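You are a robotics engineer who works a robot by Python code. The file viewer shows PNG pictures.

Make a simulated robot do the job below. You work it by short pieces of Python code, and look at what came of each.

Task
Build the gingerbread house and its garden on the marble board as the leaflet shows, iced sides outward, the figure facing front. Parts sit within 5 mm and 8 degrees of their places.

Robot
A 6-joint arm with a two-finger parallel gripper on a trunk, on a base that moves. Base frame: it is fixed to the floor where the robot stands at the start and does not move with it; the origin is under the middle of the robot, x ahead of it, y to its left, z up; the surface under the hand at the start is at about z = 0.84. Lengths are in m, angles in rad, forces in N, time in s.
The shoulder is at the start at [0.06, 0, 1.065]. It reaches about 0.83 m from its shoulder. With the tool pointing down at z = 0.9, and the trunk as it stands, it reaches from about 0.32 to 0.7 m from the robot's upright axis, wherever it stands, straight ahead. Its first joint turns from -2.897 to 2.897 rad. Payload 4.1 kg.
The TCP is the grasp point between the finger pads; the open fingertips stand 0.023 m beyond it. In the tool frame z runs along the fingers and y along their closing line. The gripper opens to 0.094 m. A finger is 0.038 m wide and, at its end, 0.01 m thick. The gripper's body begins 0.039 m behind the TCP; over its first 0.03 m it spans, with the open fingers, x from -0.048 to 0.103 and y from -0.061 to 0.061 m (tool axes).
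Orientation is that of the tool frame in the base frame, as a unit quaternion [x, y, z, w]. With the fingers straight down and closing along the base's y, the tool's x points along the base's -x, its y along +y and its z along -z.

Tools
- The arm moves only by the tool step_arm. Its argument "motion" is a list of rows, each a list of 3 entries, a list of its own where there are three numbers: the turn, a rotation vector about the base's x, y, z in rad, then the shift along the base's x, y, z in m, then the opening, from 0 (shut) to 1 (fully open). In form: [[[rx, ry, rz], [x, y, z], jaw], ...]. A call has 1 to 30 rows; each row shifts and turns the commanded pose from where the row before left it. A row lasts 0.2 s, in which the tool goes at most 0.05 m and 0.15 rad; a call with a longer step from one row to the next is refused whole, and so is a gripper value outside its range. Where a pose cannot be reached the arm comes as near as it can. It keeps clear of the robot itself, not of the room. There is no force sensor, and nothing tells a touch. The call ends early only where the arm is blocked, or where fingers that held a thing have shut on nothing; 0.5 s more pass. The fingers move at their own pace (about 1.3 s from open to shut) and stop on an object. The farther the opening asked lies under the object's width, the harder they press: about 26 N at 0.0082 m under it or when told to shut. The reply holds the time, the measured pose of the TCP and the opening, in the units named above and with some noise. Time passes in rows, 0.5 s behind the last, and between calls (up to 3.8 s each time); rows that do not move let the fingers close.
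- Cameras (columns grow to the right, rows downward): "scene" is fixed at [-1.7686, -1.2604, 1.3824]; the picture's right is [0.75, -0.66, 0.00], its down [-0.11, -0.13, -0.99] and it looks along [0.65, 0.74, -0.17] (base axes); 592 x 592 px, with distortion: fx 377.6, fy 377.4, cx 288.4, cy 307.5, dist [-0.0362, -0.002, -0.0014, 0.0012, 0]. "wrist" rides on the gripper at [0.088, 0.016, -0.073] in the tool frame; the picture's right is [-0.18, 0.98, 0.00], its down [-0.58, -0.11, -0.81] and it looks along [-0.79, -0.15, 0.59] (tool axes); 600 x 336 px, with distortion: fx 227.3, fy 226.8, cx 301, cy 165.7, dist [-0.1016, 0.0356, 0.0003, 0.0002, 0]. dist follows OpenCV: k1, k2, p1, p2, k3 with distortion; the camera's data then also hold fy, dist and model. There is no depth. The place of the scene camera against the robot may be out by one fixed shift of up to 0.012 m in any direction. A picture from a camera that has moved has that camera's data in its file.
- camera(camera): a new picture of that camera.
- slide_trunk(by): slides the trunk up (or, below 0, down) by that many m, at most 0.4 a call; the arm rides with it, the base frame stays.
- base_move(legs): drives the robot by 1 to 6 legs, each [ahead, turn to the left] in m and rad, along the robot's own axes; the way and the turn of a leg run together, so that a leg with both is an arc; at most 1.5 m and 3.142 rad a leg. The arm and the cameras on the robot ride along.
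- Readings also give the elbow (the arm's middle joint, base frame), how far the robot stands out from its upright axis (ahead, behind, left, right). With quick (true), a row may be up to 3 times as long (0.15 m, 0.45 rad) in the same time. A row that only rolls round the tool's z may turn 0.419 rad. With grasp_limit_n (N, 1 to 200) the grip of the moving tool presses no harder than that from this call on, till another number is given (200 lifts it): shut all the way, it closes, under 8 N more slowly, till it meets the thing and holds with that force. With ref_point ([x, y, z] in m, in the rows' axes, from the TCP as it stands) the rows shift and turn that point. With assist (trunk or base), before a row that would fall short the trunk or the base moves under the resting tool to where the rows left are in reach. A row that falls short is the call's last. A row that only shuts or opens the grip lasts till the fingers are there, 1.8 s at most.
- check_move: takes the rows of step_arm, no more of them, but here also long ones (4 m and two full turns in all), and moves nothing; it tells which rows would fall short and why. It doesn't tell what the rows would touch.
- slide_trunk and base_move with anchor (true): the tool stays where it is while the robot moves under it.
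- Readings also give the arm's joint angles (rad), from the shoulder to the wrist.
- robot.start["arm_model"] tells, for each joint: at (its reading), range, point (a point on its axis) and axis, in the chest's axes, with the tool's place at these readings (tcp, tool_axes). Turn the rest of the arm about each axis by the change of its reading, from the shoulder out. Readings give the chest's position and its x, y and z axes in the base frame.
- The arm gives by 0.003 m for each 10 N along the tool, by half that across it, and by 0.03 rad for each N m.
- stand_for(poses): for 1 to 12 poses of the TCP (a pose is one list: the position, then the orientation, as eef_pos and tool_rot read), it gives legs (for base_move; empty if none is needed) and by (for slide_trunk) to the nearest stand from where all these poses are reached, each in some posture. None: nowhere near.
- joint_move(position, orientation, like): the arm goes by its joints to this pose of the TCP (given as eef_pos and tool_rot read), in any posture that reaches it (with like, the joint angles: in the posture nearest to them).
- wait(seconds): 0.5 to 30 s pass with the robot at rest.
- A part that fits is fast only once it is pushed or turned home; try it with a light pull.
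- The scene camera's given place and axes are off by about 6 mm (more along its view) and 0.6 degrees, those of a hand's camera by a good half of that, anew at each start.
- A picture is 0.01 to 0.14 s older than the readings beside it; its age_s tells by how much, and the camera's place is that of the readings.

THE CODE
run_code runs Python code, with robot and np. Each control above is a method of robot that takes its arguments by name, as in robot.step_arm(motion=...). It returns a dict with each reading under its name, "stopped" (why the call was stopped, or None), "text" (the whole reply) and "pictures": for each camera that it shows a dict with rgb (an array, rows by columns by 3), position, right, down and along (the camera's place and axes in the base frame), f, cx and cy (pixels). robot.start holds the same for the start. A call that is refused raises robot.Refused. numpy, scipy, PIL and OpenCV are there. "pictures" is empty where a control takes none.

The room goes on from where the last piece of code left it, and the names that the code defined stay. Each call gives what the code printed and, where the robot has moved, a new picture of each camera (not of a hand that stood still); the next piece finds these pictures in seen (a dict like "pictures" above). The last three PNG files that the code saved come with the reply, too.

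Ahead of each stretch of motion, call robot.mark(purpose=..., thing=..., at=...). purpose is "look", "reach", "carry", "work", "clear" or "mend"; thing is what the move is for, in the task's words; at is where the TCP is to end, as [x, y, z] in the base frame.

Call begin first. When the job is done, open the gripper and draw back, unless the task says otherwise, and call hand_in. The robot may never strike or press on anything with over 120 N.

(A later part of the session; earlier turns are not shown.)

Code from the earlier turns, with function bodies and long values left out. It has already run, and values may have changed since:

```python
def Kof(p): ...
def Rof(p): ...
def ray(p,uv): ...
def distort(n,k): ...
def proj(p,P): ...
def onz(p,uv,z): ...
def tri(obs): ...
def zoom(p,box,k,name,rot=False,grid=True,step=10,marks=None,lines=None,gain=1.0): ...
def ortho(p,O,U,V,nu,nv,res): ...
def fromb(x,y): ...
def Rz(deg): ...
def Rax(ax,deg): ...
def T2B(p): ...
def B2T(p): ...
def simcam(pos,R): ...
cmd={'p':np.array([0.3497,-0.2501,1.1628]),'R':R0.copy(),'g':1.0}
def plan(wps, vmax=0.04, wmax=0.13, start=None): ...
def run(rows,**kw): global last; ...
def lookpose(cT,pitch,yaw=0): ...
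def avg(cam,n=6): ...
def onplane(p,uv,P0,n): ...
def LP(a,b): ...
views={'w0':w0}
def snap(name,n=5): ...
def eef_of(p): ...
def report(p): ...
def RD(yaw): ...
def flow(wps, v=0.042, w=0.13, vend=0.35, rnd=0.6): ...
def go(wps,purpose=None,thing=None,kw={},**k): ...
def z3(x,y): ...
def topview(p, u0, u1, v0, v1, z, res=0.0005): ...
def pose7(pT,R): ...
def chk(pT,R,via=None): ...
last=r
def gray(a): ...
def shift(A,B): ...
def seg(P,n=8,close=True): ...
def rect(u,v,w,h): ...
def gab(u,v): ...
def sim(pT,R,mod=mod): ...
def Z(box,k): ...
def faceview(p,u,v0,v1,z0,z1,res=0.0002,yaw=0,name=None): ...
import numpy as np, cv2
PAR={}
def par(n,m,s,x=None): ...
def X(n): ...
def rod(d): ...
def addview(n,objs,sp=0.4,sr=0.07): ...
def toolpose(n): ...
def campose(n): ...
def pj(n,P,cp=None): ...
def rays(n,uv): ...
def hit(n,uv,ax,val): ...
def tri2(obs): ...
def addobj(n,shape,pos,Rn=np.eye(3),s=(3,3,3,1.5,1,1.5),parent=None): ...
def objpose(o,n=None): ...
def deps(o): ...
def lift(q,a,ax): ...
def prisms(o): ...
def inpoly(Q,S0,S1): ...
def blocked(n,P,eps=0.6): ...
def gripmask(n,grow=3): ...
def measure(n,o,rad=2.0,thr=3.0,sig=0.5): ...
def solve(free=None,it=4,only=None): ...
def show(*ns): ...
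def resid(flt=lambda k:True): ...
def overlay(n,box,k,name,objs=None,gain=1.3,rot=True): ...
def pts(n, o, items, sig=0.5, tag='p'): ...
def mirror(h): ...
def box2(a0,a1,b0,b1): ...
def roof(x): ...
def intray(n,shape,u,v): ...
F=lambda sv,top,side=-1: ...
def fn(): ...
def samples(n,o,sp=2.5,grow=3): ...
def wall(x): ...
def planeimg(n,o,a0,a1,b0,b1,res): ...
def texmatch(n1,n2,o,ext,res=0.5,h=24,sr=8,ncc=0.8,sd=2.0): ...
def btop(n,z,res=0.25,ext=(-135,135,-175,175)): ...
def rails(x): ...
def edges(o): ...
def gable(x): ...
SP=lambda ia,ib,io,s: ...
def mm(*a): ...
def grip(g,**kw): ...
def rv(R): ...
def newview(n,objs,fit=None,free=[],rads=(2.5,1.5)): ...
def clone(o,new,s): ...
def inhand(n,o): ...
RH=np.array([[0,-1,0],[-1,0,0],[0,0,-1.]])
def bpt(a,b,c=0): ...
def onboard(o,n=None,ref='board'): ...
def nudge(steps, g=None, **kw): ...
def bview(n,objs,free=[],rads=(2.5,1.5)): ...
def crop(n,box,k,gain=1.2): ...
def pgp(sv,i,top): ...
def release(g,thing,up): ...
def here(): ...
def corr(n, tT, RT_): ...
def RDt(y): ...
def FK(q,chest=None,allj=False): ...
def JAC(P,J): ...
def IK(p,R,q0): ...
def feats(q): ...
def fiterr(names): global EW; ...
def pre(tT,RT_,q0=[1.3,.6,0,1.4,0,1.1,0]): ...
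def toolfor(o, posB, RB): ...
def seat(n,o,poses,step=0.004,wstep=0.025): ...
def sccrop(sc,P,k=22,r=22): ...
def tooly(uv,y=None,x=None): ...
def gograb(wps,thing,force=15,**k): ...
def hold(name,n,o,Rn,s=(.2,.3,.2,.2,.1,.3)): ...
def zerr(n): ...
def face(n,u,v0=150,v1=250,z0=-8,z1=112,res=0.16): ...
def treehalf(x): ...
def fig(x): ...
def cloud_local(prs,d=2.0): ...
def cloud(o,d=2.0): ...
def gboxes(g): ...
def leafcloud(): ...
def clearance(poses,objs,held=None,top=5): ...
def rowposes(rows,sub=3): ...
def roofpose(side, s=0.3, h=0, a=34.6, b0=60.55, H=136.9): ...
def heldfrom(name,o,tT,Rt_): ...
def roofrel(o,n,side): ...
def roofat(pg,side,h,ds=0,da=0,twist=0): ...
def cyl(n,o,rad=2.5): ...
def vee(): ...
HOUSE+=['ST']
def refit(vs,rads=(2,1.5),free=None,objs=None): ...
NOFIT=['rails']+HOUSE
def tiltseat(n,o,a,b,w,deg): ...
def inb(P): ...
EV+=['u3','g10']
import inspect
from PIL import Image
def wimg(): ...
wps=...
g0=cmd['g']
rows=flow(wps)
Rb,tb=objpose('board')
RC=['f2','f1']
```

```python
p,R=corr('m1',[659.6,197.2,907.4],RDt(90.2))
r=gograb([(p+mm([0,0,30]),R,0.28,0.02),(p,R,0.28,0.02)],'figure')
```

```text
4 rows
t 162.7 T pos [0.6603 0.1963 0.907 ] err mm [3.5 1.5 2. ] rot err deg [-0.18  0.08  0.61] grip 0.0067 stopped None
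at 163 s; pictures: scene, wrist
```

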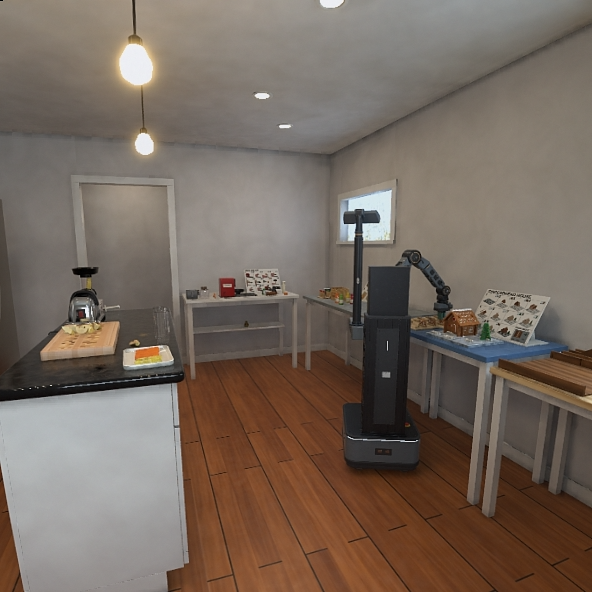

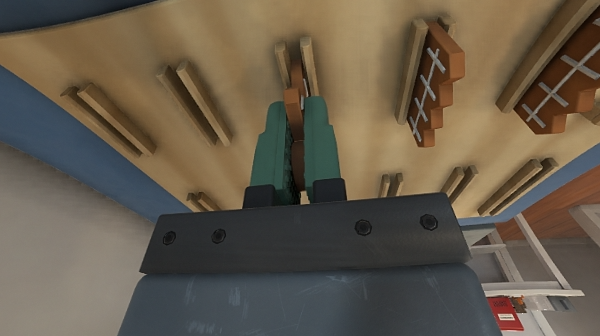

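```python
clone('manb','manc',(.8,.2,.1,.05,.8,.8))
newview('m2',['tray','manc']+RC,free=['o_manc']);views['m2']['q']=last['joint angles']
hold('manh','m2','manc',RH);show('o_manh')
overlay('m2',(240,20,380,170),7,'a.png')
try:
    EV+=['u4','m1'] if 'u4' not in EV and 'q' in views['u4'] else ['m1']; fiterr(EV)
except Exception as e: print(e)
print(EV)
print([k for k in PAR if not k.startswith(('v_','o_'))])
for pr in prisms('rails'): 
    pass
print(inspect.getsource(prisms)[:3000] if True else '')
```

```text
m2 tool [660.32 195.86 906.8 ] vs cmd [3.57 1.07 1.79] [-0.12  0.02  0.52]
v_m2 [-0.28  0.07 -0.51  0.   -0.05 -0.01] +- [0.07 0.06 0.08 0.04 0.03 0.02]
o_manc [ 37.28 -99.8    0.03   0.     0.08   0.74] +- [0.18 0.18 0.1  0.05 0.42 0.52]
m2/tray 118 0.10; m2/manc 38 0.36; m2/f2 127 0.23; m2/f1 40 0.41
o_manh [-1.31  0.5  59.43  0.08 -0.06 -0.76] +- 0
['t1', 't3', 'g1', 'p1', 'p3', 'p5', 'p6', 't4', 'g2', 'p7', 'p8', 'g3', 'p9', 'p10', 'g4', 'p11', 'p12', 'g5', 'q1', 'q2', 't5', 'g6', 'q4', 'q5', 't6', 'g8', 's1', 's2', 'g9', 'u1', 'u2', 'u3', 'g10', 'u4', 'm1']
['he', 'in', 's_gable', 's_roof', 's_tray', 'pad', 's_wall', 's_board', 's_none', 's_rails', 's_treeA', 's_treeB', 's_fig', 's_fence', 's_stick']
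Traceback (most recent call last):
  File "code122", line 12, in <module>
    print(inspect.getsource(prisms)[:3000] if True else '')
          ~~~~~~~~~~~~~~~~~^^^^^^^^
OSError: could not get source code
at 163 s; pictures: a.png
```

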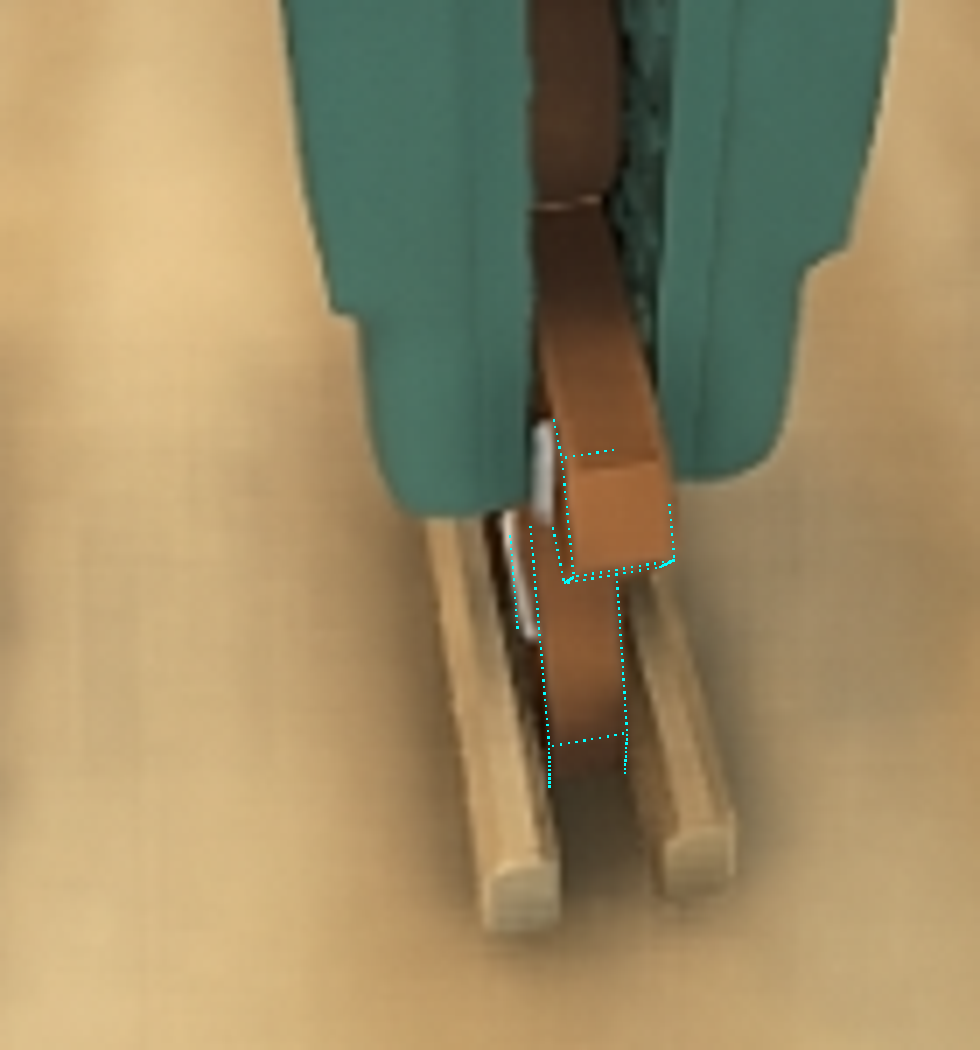

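```python
for i,v in ((1,0.35),(3,-0.1),(5,-0.2)): X('o_manh')[i]=v; PAR['o_manh']['m'][i]=v
for pr in prisms('rails'):
    P=np.array(pr[0][0],float); print(P.min(0).round(1),P.max(0).round(1),round(float(pr[1]),1),round(float(pr[2]),1),pr[3])
h=here()
tt,RR_=toolfor('manh',[-55.35,-100.15-2,22],rod([-7,0,0]))
p1,R1=pre(tt,RR_,q0=last['joint angles']);print(p1*1e3)
wps=[(mm(h+[0,0,25]),None,None,0.02),(mm(h+[-8,-4,62]),None,None),(mm([600,155,1000]),RD(90),None),(mm([440,0,1000]),RD(90),None),(mm([443,-165,995]),RD(90),None),(p1+mm([-1,1,28]),R1,None),(p1,R1,None,0.02)]
rows=flow(wps);print(len(rows));ps=rowposes(rows);clearance(ps[8:],HOUSE+['TA','TB','leaf','tray','rails']+RC,held='manh',top=8);print(robot.check_move(motion=rows[:30])['text'])
```

```text
[89.2  0. ] [96. 11.] 15.0 105.0 1
[136.3   0. ] [142.3   9.3] 78.6 91.6 0
[74.2  0. ] [81. 11.] 15.0 105.0 1
[-22.3   0. ] [-16.3   9.3] 78.6 91.6 0
[-11.1   0. ] [-4.3 11. ] 15.0 105.0 1
[136.3   0. ] [142.3   9.3] -21.7 -8.7 0
[-26.1   0. ] [-19.3  11. ] 15.0 105.0 1
[-22.3   0. ] [-16.3   9.3] -21.7 -8.7 0
[63.9  0. ] [70.7 11. ] -139.0 -117.0 1
[63.9  0. ] [70.7 11. ] -93.0 -71.0 1
[-67.3   0. ] [-61.3   9.3] 53.3 66.3 0
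[48.9  0. ] [55.7 11. ] -139.0 -117.0 1
[48.9  0. ] [55.7 11. ] -93.0 -71.0 1
[-148.7    0. ] [-142.7    9.3] 53.3 66.3 0
[-51.6   0. ] [-44.8  11. ] -121.7 -79.7 1
[-76.4   0. ] [-70.4   9.3] -62.2 -49.2 0
[-66.6   0. ] [-59.8  11. ] -121.7 -79.7 1
[-131.    0.] [-125.     9.3] -62.2 -49.2 0
[-96.2   0. ] [-89.4  11. ] 88.5 148.5 1
[152.3   0. ] [158.3   9.3] -106.8 -93.8 0
[-111.2    0. ] [-104.4   11. ] 88.5 148.5 1
[78.8  0. ] [84.8  9.3] -106.8 -93.8 0
[-96.2   0. ] [-89.4  11. ] -28.3 31.7 1
[35.5  0. ] [41.5  9.3] -106.8 -93.8 0
[-111.2    0. ] [-104.4   11. ] -28.3 31.7 1
[-38.1   0. ] [-32.1   9.3] -106.8 -93.8 0
[ 466.3893 -244.6641  934.9859]
18
46 poses; [(('held', 'rails'), (7.5, 45)), (('fin-1', 'RR2'), (23.7, 29)), (('fin-1', 'RL'), (25.1, 28)), (('held', 'RL'), (25.6, 19)), (('tip-1', 'RR2'), (25.6, 31)), (('tip-1', 'RL'), (28.1, 28)), (('rail', 'ST'), (28.3, 29)), (('fin-1', 'ST'), (29.5, 29))]
every row is in reach
at 163 s; pictures: scene, wrist
```

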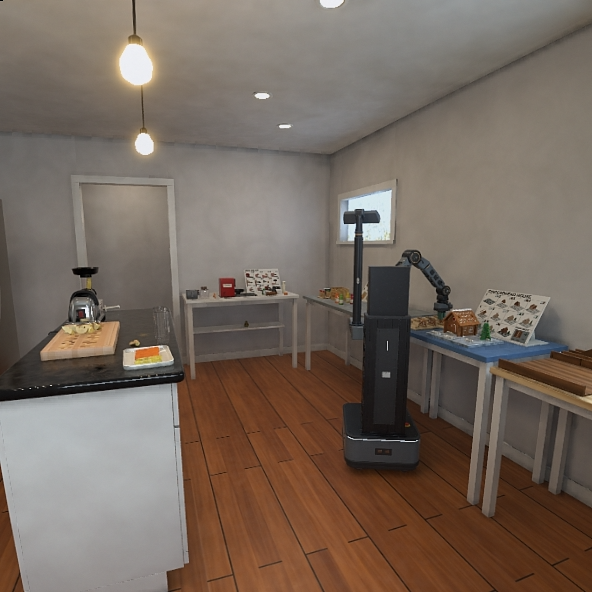

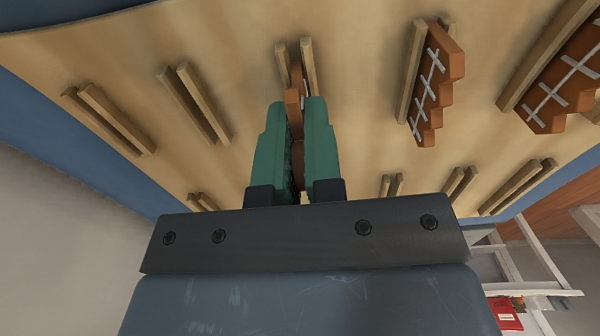

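```python
r=go(wps,'carry','figure')
```

```text
18 rows
t 166.7 T pos [ 0.4721 -0.2429  0.9362] err mm [5.7 1.7 1.2] rot err deg [0.14 0.1  0.57] grip 0.0067 stopped None
at 167 s; pictures: scene, wrist
```

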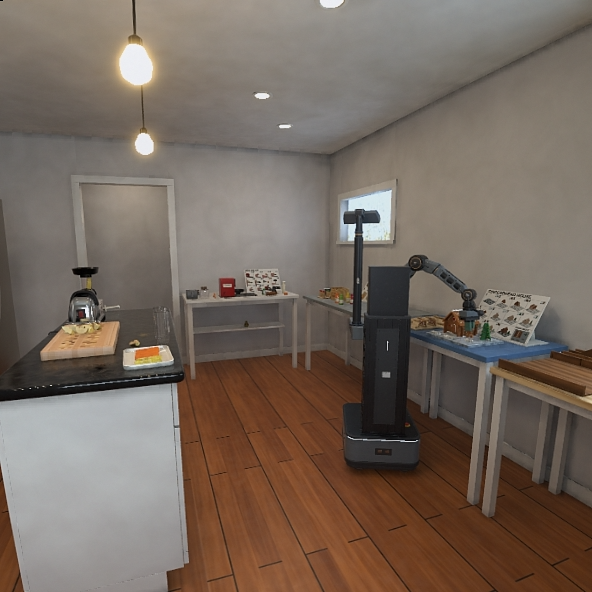

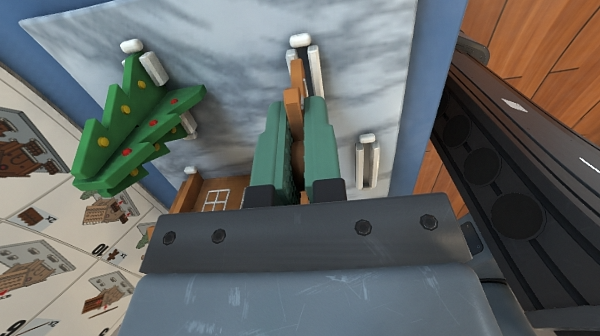

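```python
clone('TA','TA4',(.5,.7,.1,.3,1,.7))
bview('m3',['board','rails','TA4','TB','manh']+HOUSE,free=['o_manh','o_TB','o_TA4'],rads=(3,2,1.5));views['m3']['q']=last['joint angles']
R_,t_=onboard('manh','m3');print('man',t_.round(2),rv(R_).round(2))
overlay('m3',(250,20,400,200),6,'a.png');overlay('m3',(50,20,250,220),5,'b.png');print(NOFIT, X('o_rails'))
```

```text
m3 tool [ 471.18 -243.35  936.71] vs cmd [4.79 1.31 1.72] [0.18 0.03 0.56]
v_m3 [-0.16  0.71  0.88  0.06 -0.01 -0.06] +- [0.15 0.16 0.16 0.04 0.04 0.03]
o_manh [-1.44  0.19 59.36 -0.19 -0.06 -0.32] +- [0.18 0.1  0.19 0.17 0.1  0.27]
o_TB [  61.64 -103.98    0.38    0.03   -0.28   -1.03] +- [0.52 0.34 0.3  0.22 0.37 0.32]
o_TA4 [  60.08 -104.64    0.83    0.12   -0.11    0.03] +- [0.23 0.16 0.09 0.11 0.19 0.23]
l1/m3/leaf 60 0.06; l2/m3/leaf 18 0.03; m3/board 97 0.23; m3/TA4 204 0.15; m3/TB 137 0.22; m3/manh 31 0.23
man [ -52.22 -100.65   22.66] [-6.78  0.17  0.13]
['rails', 'B4', 'Fr4', 'WR', 'WL', 'RR2', 'RL', 'ST'] [0. 0. 0. 0. 0. 0.]
at 167 s; pictures: a.png, b.png
```

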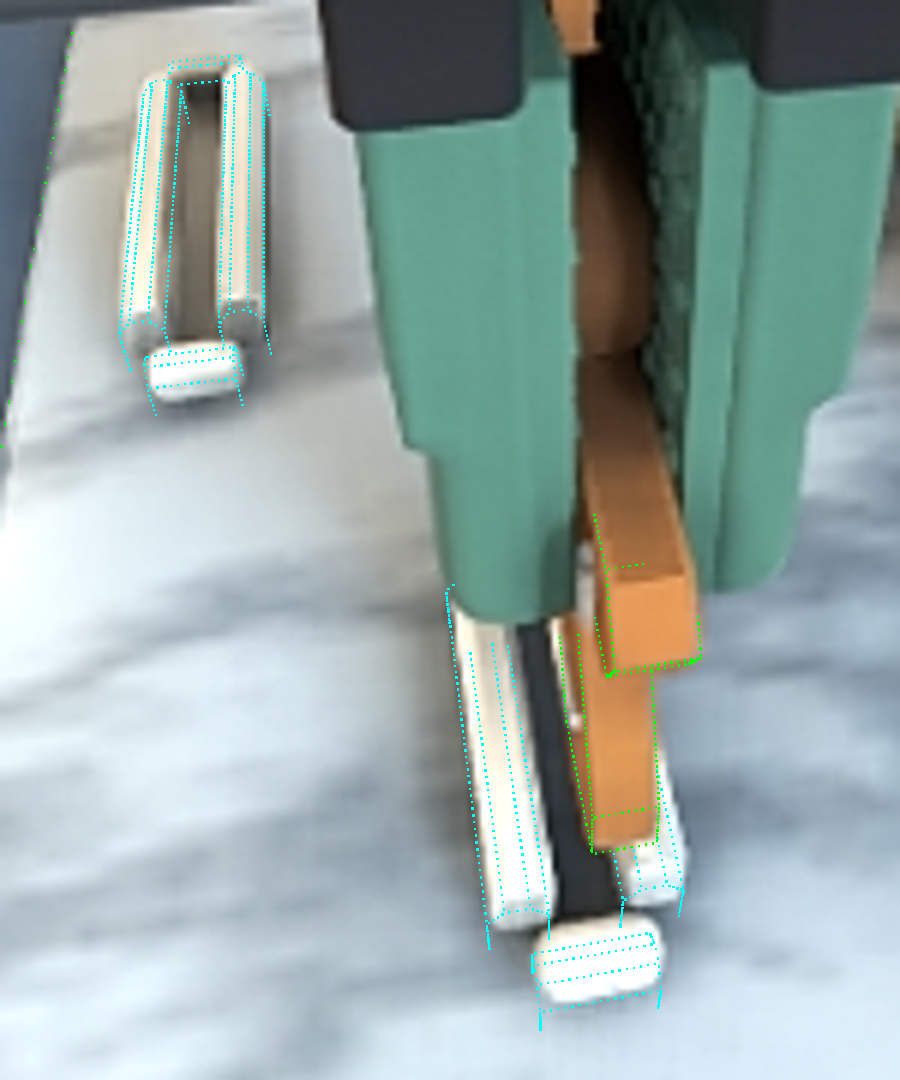

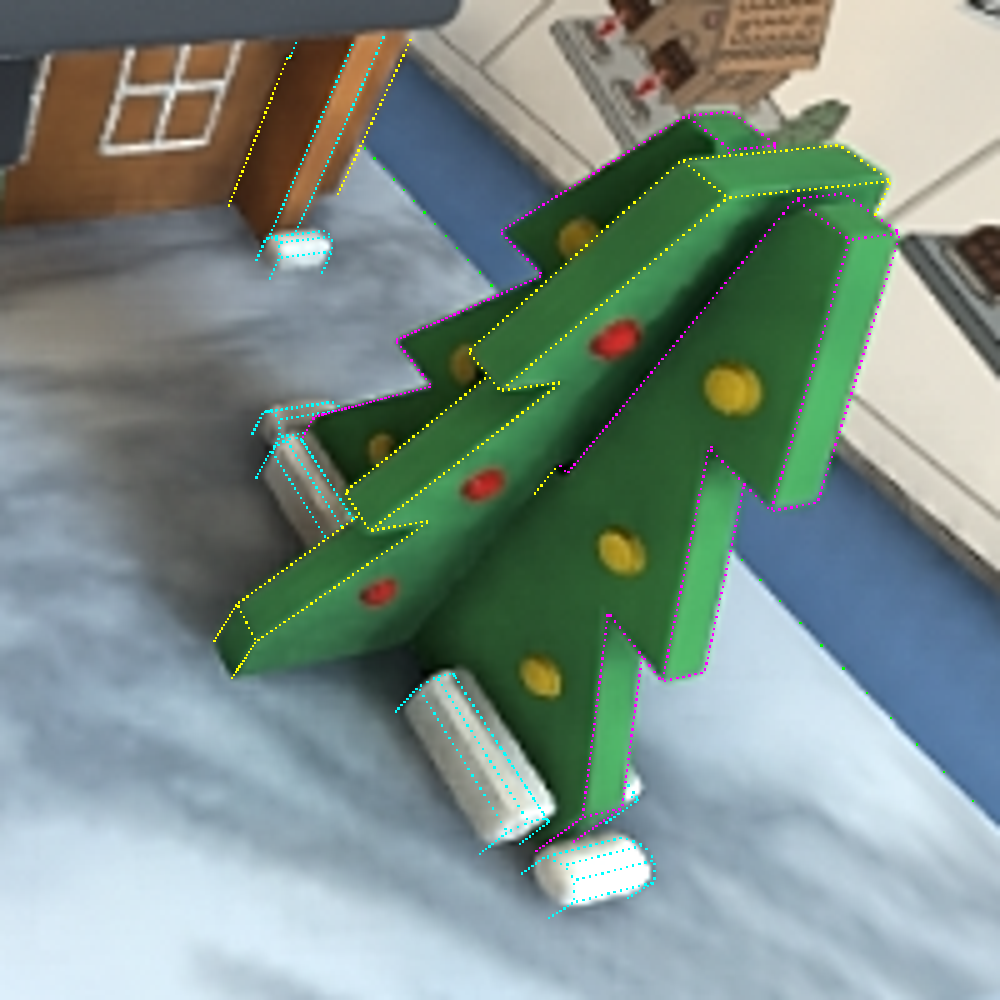

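```python
tt,RR_=toolfor('manh',[-55.4,-100.3,0.2],np.eye(3))
robot.mark(purpose='carry',thing='figure',at=T2B(mm(tt)).round(4).tolist())
r=seat('m3','manh',[([-55.5,-101.6,16.5],rod([-6,0,0]))],step=0.004)
print(zerr('m3').round(2))
```

```text
t 167.4 T pos [ 0.4669 -0.2453  0.9292] err mm [4.  1.1 0.3] rot err deg [-0.25  0.02  0.65] grip 0.0067 stopped None
[-0.82 -0.19 -1.42]
at 167 s; pictures: scene, wrist
```

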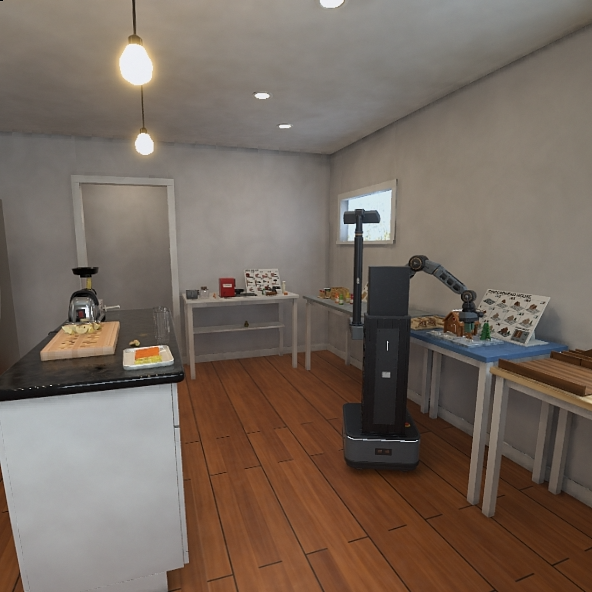

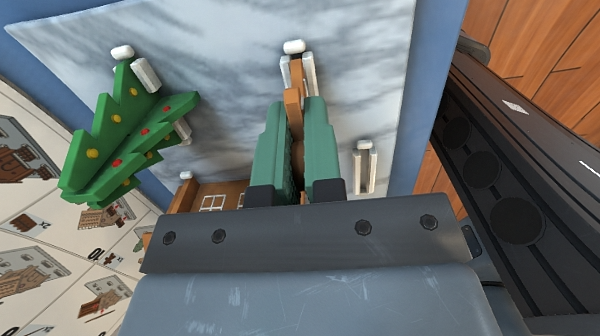

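```python
bview('m4',['board','rails','TA4','TB','manh']+HOUSE,free=['o_manh'],rads=(3,2,1.5))
R_,t_=onboard('manh','m4');print('man',t_.round(2),rv(R_).round(2))
overlay('m4',(255,25,345,125),10,'a.png')
```

```text
m4 tool [ 467.19 -245.03  929.85] vs cmd [4.24 1.4  0.95] [-0.15  0.03  0.7 ]
v_m4 [0.15 0.1  0.15 0.07 0.01 0.02] +- [0.09 0.06 0.08 0.03 0.02 0.02]
o_manh [-1.55  0.12 59.3  -0.15 -0.05 -0.31] +- [0.15 0.09 0.18 0.16 0.1  0.26]
l1/m4/leaf 38 0.04; l2/m4/leaf 18 0.03; m4/board 98 0.20; m4/TA4 203 0.17; m4/TB 141 0.22; m4/manh 33 0.34
man [ -55.96 -101.74   15.8 ] [-6.33 -0.04  0.13]
at 167 s; pictures: a.png
```

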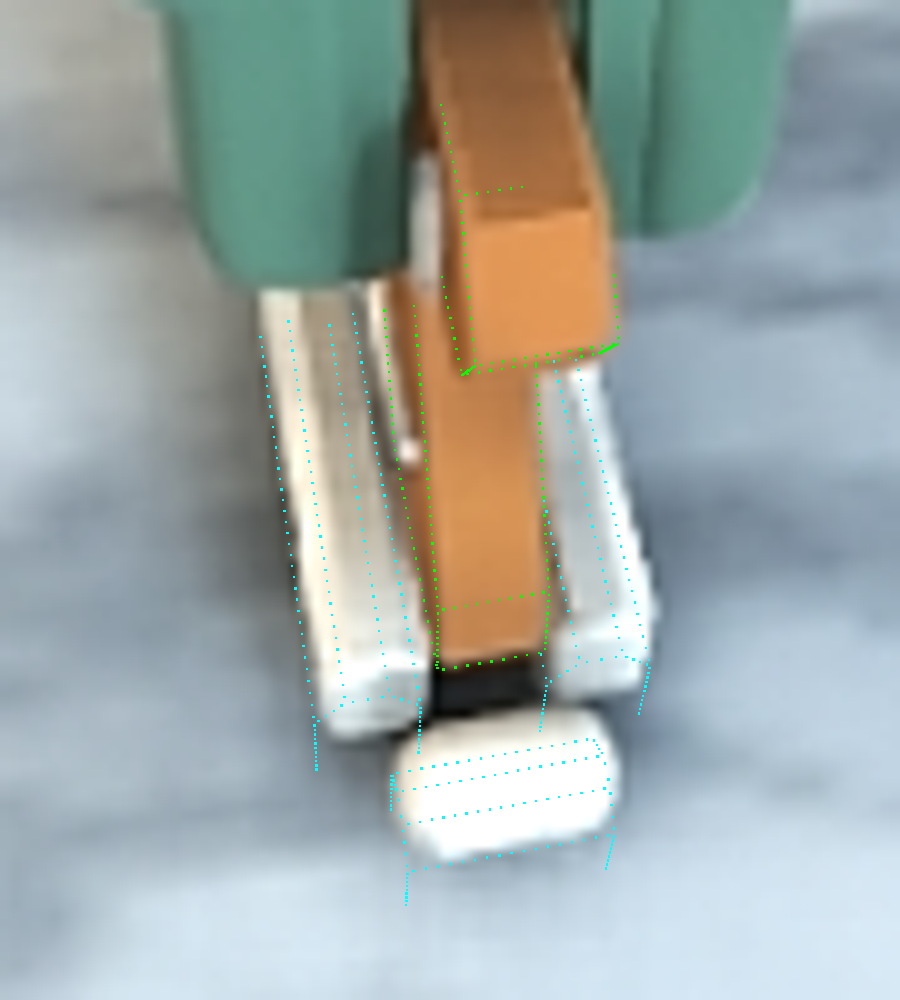

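```python
def tiltseat2(n,o,a,b,w,deg,z0=13.5):
    Rm=rod([-deg,0,0]); d=w*np.sin(np.radians(deg)); zc=7.2
    return seat(n,o,[([a,b-1.4,z0],Rm),([a,b-1.4,zc+.2],Rm),([a,b+.6,zc-.3],Rm),([a,b+.4,zc-d-.8],np.eye(3)),([a,b+.2,0.2],np.eye(3))],step=0.0045,wstep=0.035)
r=tiltseat2('m4','manh',-55.35,-100.3,22.3,6,z0=14)
print(zerr('m4').round(2))
```

```text
t 169.2 T pos [ 0.467  -0.2506  0.923 ] err mm [3.3 0.7 9.5] rot err deg [-0.58 -0.33  0.56] grip 0.007 stopped None
[-0.9  -0.66  8.56]
at 169 s; pictures: scene, wrist
```

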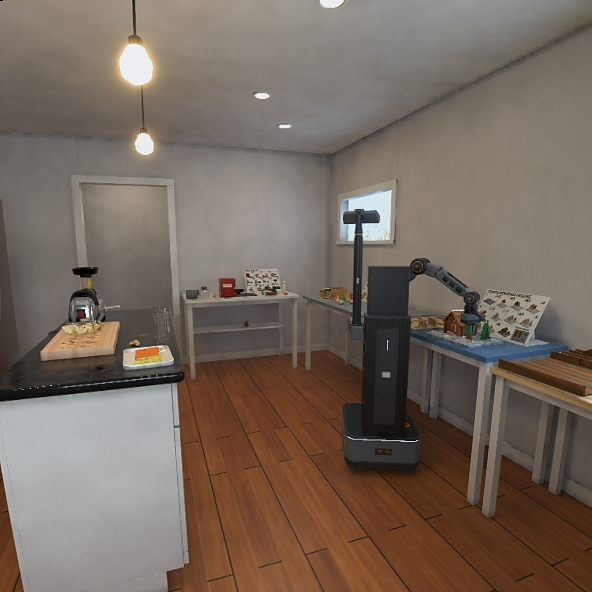

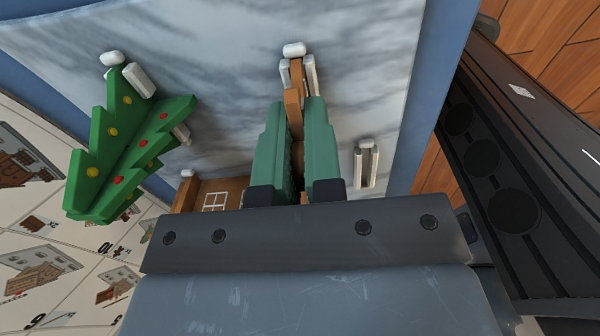

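```python
clone('manh','manh2',(.5,.2,1.,.3,1.5,.3))
bview('m5',['board','rails','TA4','TB','manh2']+HOUSE,free=['o_manh2'],rads=(3,2,1.5))
R_,t_=onboard('manh2','m5');print('man',t_.round(2),rv(R_).round(2))
R_,t_=onboard('manh','m5');print('man',t_.round(2),rv(R_).round(2))
overlay('m5',(255,25,345,125),10,'a.png')
def cr(n,box,k): return Image.fromarray(np.clip(views[n]['rgb'],0,255).astype(np.uint8)).crop(box).resize(((box[2]-box[0])*k,(box[3]-box[1])*k),Image.BICUBIC).rotate(180)
box=(270,35,325,125);W=Image.new('RGB',(55*10*2,900));W.paste(cr('m4',box,10),(0,0));W.paste(cr('m5',box,10),(550,0));W.save('b.png')
```

```text
m5 tool [ 467.43 -250.04  922.31] vs cmd [3.82 1.29 8.82] [-0.53 -0.49  0.48]
v_m5 [-0.61  0.98 -0.01  0.07 -0.07 -0.08] +- [0.08 0.06 0.07 0.03 0.02 0.02]
o_manh2 [-1.79  0.13 59.16 -0.1  -1.6  -0.32] +- [0.34 0.11 0.69 0.22 0.35 0.27]
l1/m5/leaf 22 0.03; l2/m5/leaf 30 0.02; m5/board 95 0.11; m5/TA4 204 0.27; m5/TB 145 0.22; m5/manh2 33 0.25
man [ -55.24 -100.35    8.2 ] [ 1.18 -0.57 -0.19]
man [ -55.23 -100.59    8.06] [-0.37 -0.52 -0.22]
at 169 s; pictures: a.png, b.png
```

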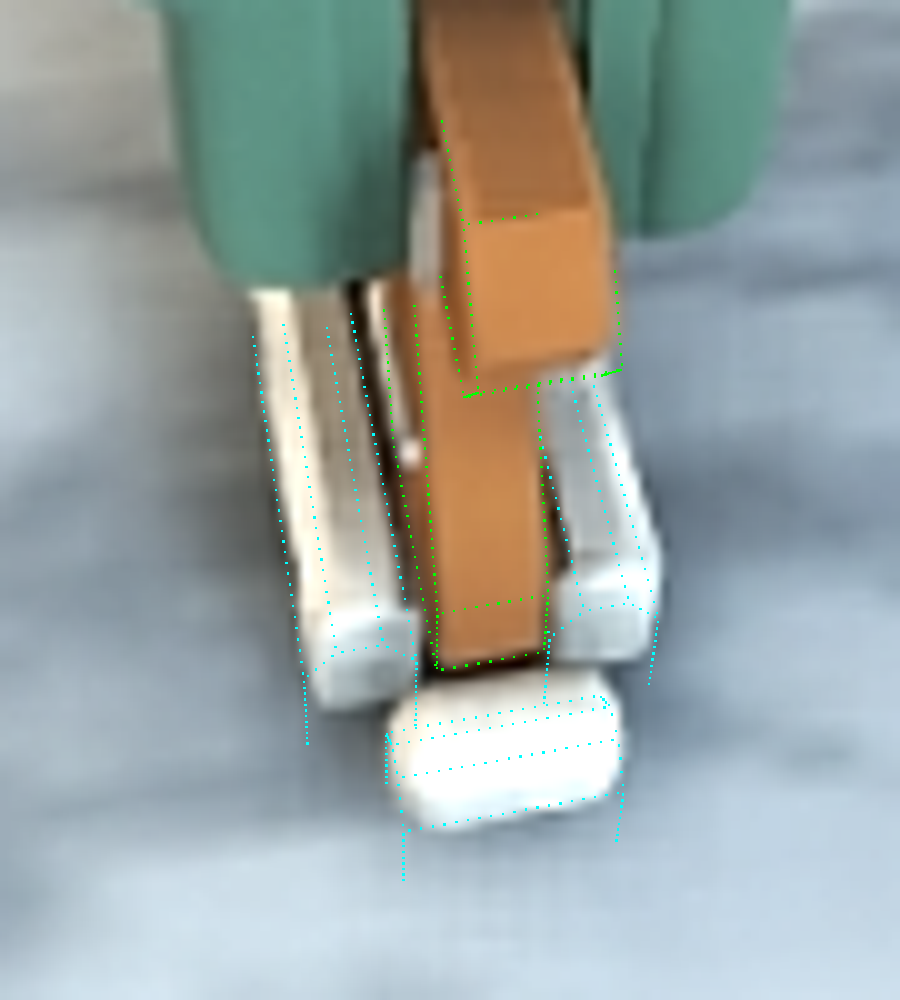

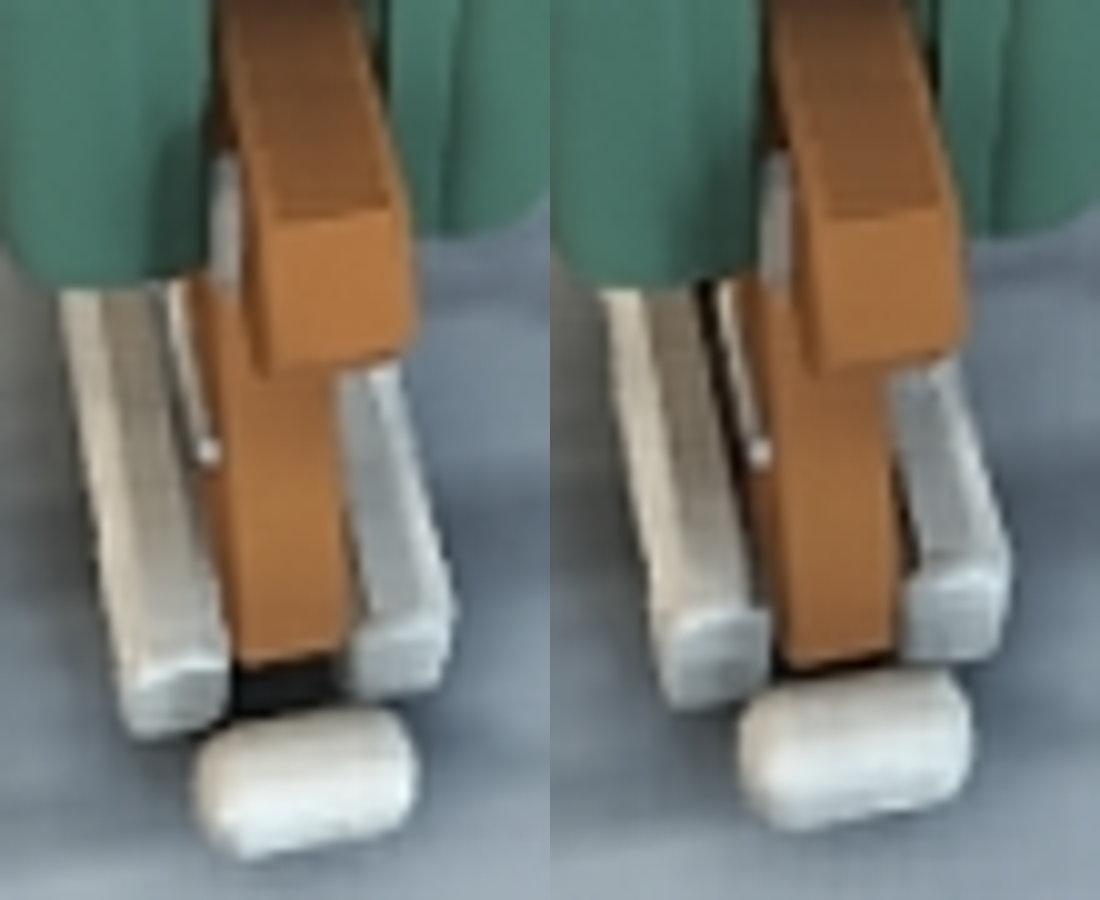

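```python
tt,RR_=toolfor('manh',[-55.35,-99.7,0.2],np.eye(3))
robot.mark(purpose='mend',thing='figure',at=T2B(mm(tt)).round(4).tolist())
r=seat('m4','manh',[([-55.35,-100.2,7.3],rod([-6.5,0,0]))],step=0.004,wstep=0.04)
print(zerr('m4').round(2))
```

```text
t 170.2 T pos [ 0.4666 -0.2446  0.9211] err mm [3.  0.2 0.7] rot err deg [-0.03 -0.34  0.7 ] grip 0.0068 stopped None
[-1.23 -1.25 -0.23]
at 170 s; pictures: scene, wrist
```

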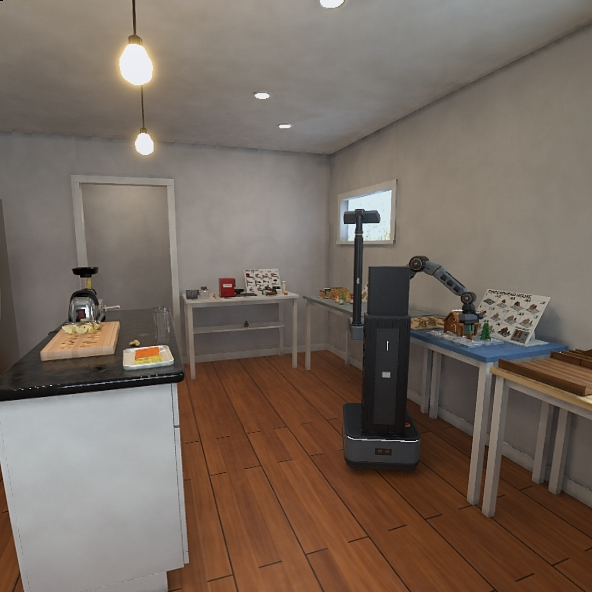

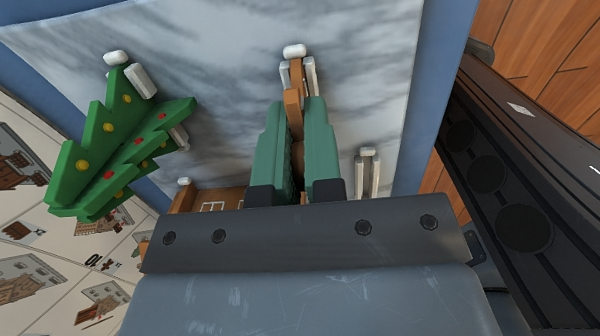

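```python
bview('m6',['board','rails','TA4','TB','manh']+HOUSE,free=[],rads=(3,2,1.5))
R_,t_=onboard('manh','m6');print('man',t_.round(2),rv(R_).round(2),'far',(t_+R_@[0,22,0]).round(2),'near',(t_+R_@[0,-22,0]).round(2))
W=Image.new('RGB',(55*10*2,900));W.paste(cr('m5',box,10),(0,0));W.paste(cr('m6',box,10),(550,0));W.save('b.png')
```

```text
m6 tool [ 467.42 -244.92  920.56] vs cmd [ 3.82 -0.2   0.18] [ 0.11 -0.36  0.66]
v_m6 [ 0.33 -0.19 -0.5   0.11  0.04 -0.03] +- [0.09 0.06 0.07 0.03 0.03 0.02]
l1/m6/leaf 28 0.04; l2/m6/leaf 8 0.03; m6/board 93 0.15; m6/TA4 217 0.19; m6/TB 149 0.22; m6/manh 31 0.30
man [ -55.38 -101.54    6.5 ] [-6.24 -0.39 -0.06] far [-55.35 -79.67   4.11] near [ -55.41 -123.4     8.9 ]
at 170 s; pictures: b.png
```

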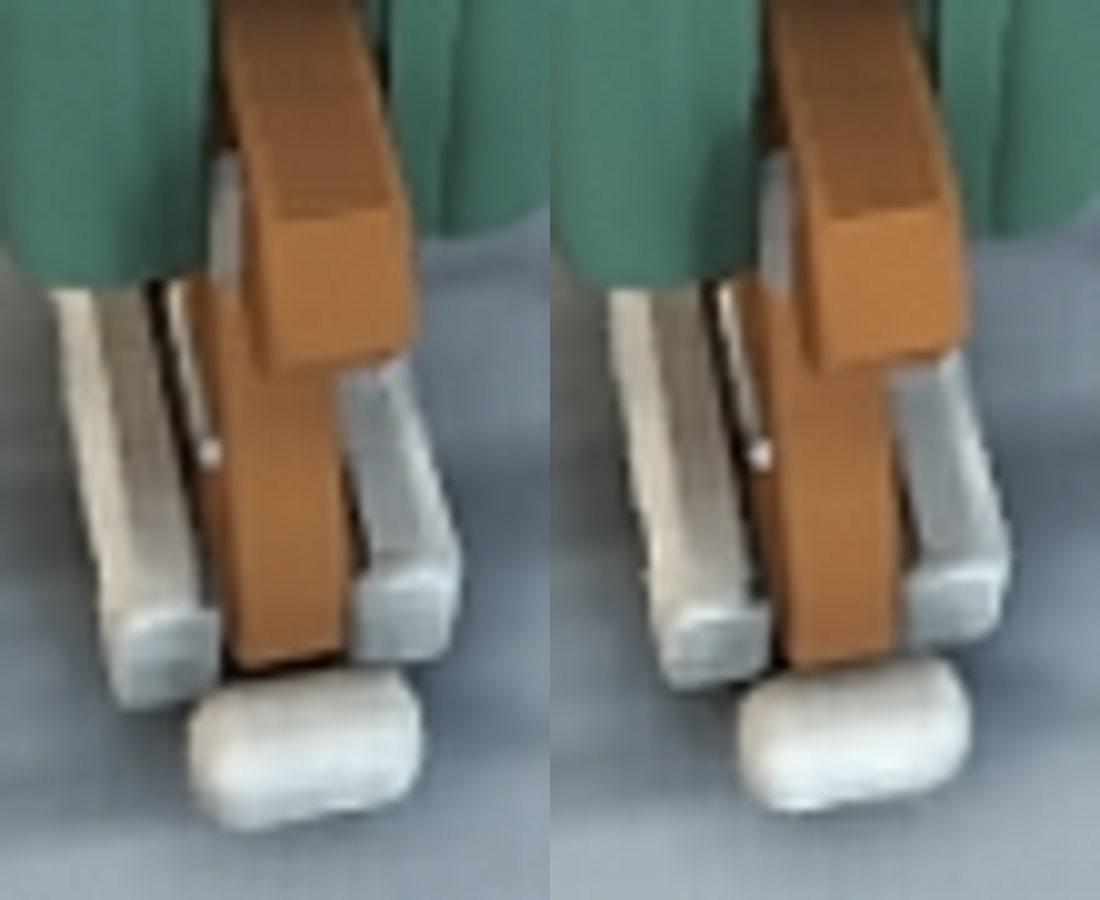

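```python
r=seat('m6','manh',[([-55.35,-98.7,6.9],rod([-6.2,0,0])),([-55.35,-99.0,4.4],np.eye(3))],step=0.003,wstep=0.035)
e=zerr('m6');print(e.round(2))
if e[2]<2.2:
    r=seat('m6','manh',[([-55.35,-99.9,0.0],np.eye(3))],step=0.003);print(zerr('m6').round(2))
```

```text
t 171.7 T pos [ 0.4676 -0.2477  0.9192] err mm [3.6 0.9 0.7] rot err deg [-0.19 -0.12  0.52] grip 0.0068 stopped None
[-0.25  1.11  0.56]
t 172.4 T pos [ 0.4663 -0.2488  0.9163] err mm [2.3 0.7 2.2] rot err deg [-0.09 -0.18  0.52] grip 0.0068 stopped None
[-1.53  0.94  2.06]
at 172 s; pictures: scene, wrist
```

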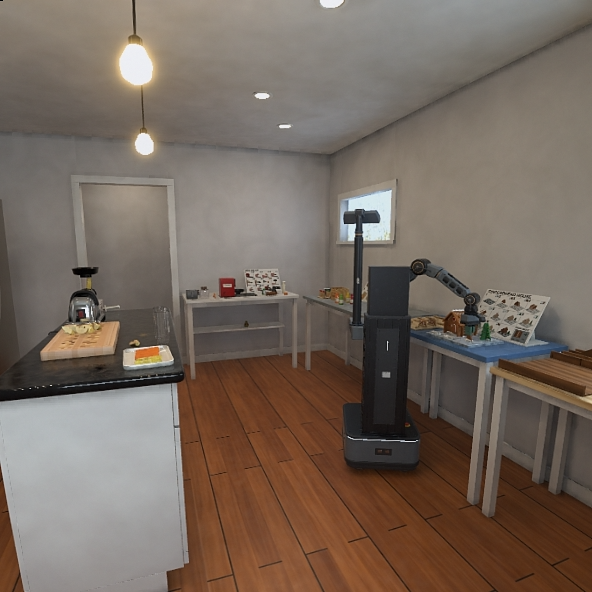

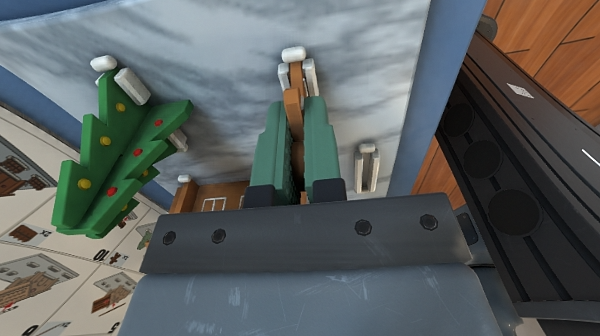

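```python
bview('m7',['board','rails','TA4','TB','manh']+HOUSE,free=[],rads=(3,2,1.5))
R_,t_=onboard('manh','m7');print('man',t_.round(2),rv(R_).round(2),'far',(t_+R_@[0,22,0]).round(2),'near',(t_+R_@[0,-22,0]).round(2))
W=Image.new('RGB',(55*10*2,900));W.paste(cr('m5',box,10),(0,0));W.paste(cr('m7',box,10),(550,0));W.save('b.png')
overlay('m7',(340,130,400,205),12,'a.png')
```

```text
m7 tool [ 467.95 -249.62  915.66] vs cmd [ 3.91 -0.08  1.6 ] [ 0.02 -0.19  0.52]
v_m7 [ 1.07 -0.37 -0.4   0.09  0.03  0.01] +- [0.08 0.06 0.06 0.03 0.02 0.02]
l1/m7/leaf 14 0.03; l2/m7/leaf 18 0.02; m7/board 90 0.11; m7/TA4 208 0.25; m7/TB 150 0.27; m7/manh 30 0.25
man [-55.43 -99.86   1.42] [-0.08  0.17 -0.14] far [-55.38 -77.86   1.39] near [ -55.48 -121.86    1.45]
at 172 s; pictures: b.png, a.png
```

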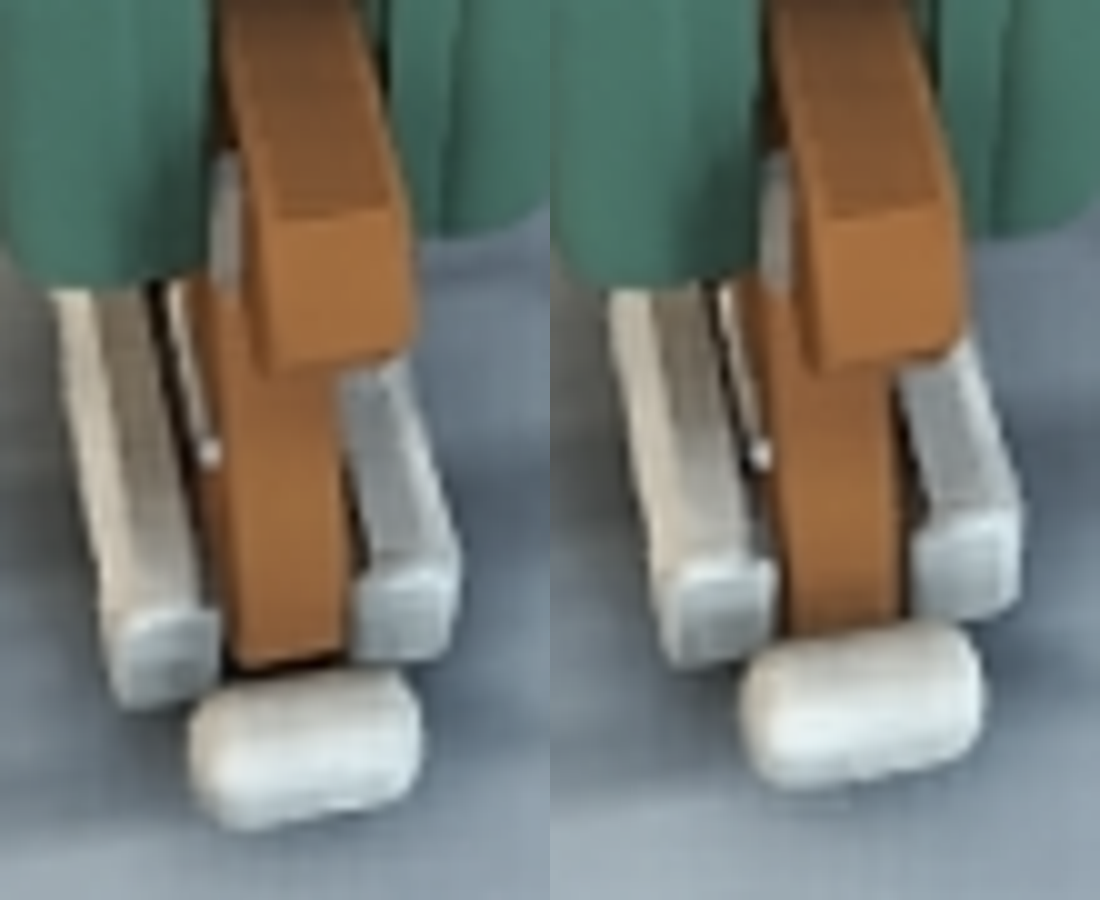

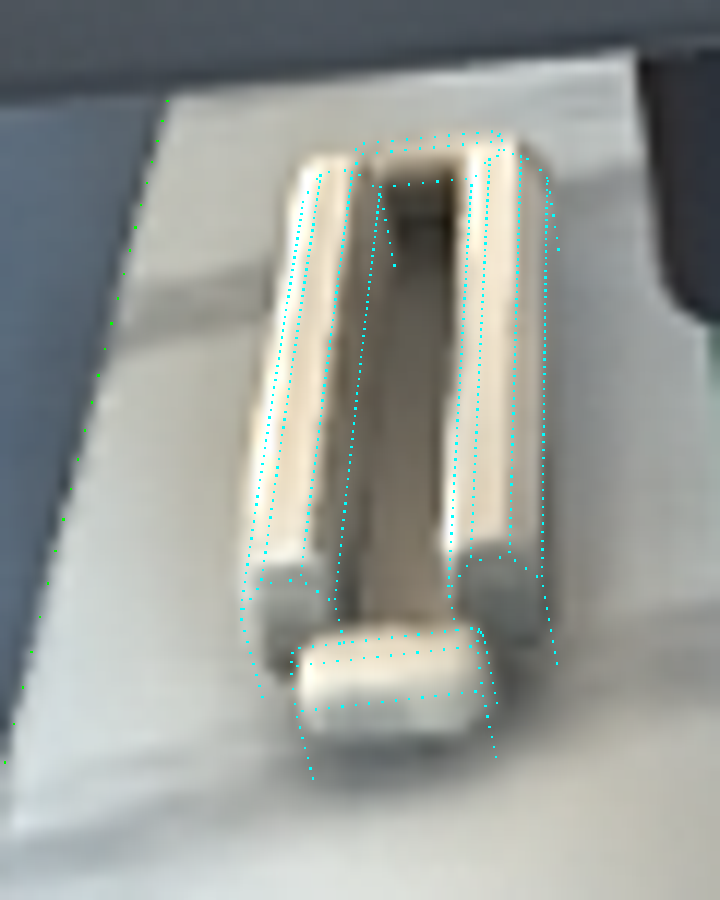

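```python
addobj('MAN','fig',[-55.4,-99.9,0.8],s=(.7,.7,.7,.3,1.5,1),parent='board')
EV+=['m4'] if 'q' in views['m4'] else []
h=here();Rm,tm=objpose('f1')
p1,R1=pre(tm+[0,0,78],RDt(90),q0=views['m1']['q']);print(p1*1e3)
wps=[(mm(h+[0,0,48]),None,0.3,0.028),(mm([h[0]-8,h[1]+22,992]),RD(90),0.3),(mm([438,-165,1002]),RD(90),0.3),(mm([440,0,1000]),RD(90),0.3),(p1+mm([-6,-14,30]),R1,0.3),(p1,R1,0.3,0.025)]
g0=cmd['g'];cmd['g']=0.3
rows=flow(wps);print(len(rows));clearance(rowposes(rows),HOUSE+['TA','TB','leaf','tray']+RC,top=8);clearance(rowposes(rows),['MAN'],top=3)
cmd['g']=g0
release(0.3,'figure',(0,0,48))
r=go(wps,'reach','first fence')
```

```text
[509.9178 196.5507 924.6215]
16
48 poses; [(('tip-1', 'f1'), (15.0, 47)), (('fin-1', 'RR2'), (16.3, 20)), (('fin-1', 'RL'), (17.3, 21)), (('tip1', 'f1'), (17.4, 47)), (('tip-1', 'RR2'), (19.1, 21)), (('tip-1', 'RL'), (19.8, 23)), (('fin-1', 'ST'), (21.7, 21)), (('tip-1', 'ST'), (24.7, 21))]
48 poses; [(('tip-1', 'MAN'), (6.2, 5)), (('fin-1', 'MAN'), (6.7, 3)), (('car-1', 'MAN'), (13.7, 0))]
t 173.4 T pos [ 0.4667 -0.2491  0.9147] err mm [2.6 0.4 0.6] rot err deg [ 0.   -0.24  0.52] grip 0.0278 stopped None
16 rows
t 177.2 T pos [0.5127 0.1978 0.9243] err mm [ 2.8  1.3 -0.3] rot err deg [-0.1   0.03  0.51] grip 0.0278 stopped None
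at 177 s; pictures: scene, wrist
```

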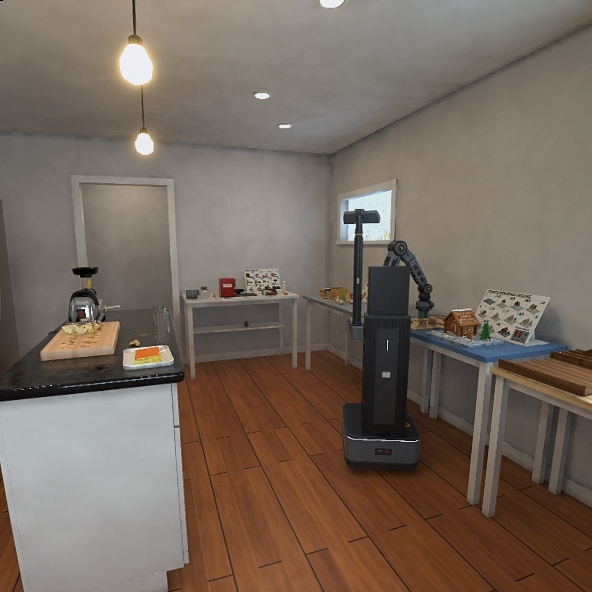

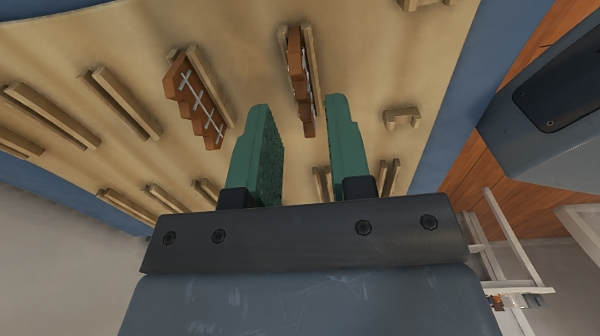

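```python
RC=['f2']
clone('f1','f1b',(.7,.2,.1,.03,.7,.7))
newview('n1',['tray','f1b']+RC,free=['o_f1b']);views['n1']['q']=last['joint angles']
print(objpose('f1b')[1].round(2),rv(objpose('f1b')[0]).round(2))
overlay('n1',(150,10,380,160),5,'a.png')
S=np.mean([robot.camera(camera='scene')['pictures']['scene']['rgb'].astype(float) for i in range(6)],0)
Image.fromarray(S.astype(np.uint8)).crop((420,290,520,360)).resize((1000,700),Image.BICUBIC).save('b.png')
```

```text
n1 tool [512.83 197.32 924.87] vs cmd [2.92 0.77 0.25] [-0.14  0.04  0.51]
v_n1 [-0.23 -0.3   0.39 -0.04  0.09  0.03] +- [0.1  0.1  0.12 0.06 0.04 0.04]
o_f1b [-111.    -99.74    0.01    0.      0.29   -0.17] +- [0.14 0.13 0.1  0.03 0.21 0.14]
n1/tray 122 0.22; n1/f1b 118 0.32; n1/f2 94 0.16
[511.36 196.92 847.35] [ 0.    0.29 -0.08]
at 177 s; pictures: a.png, b.png
```

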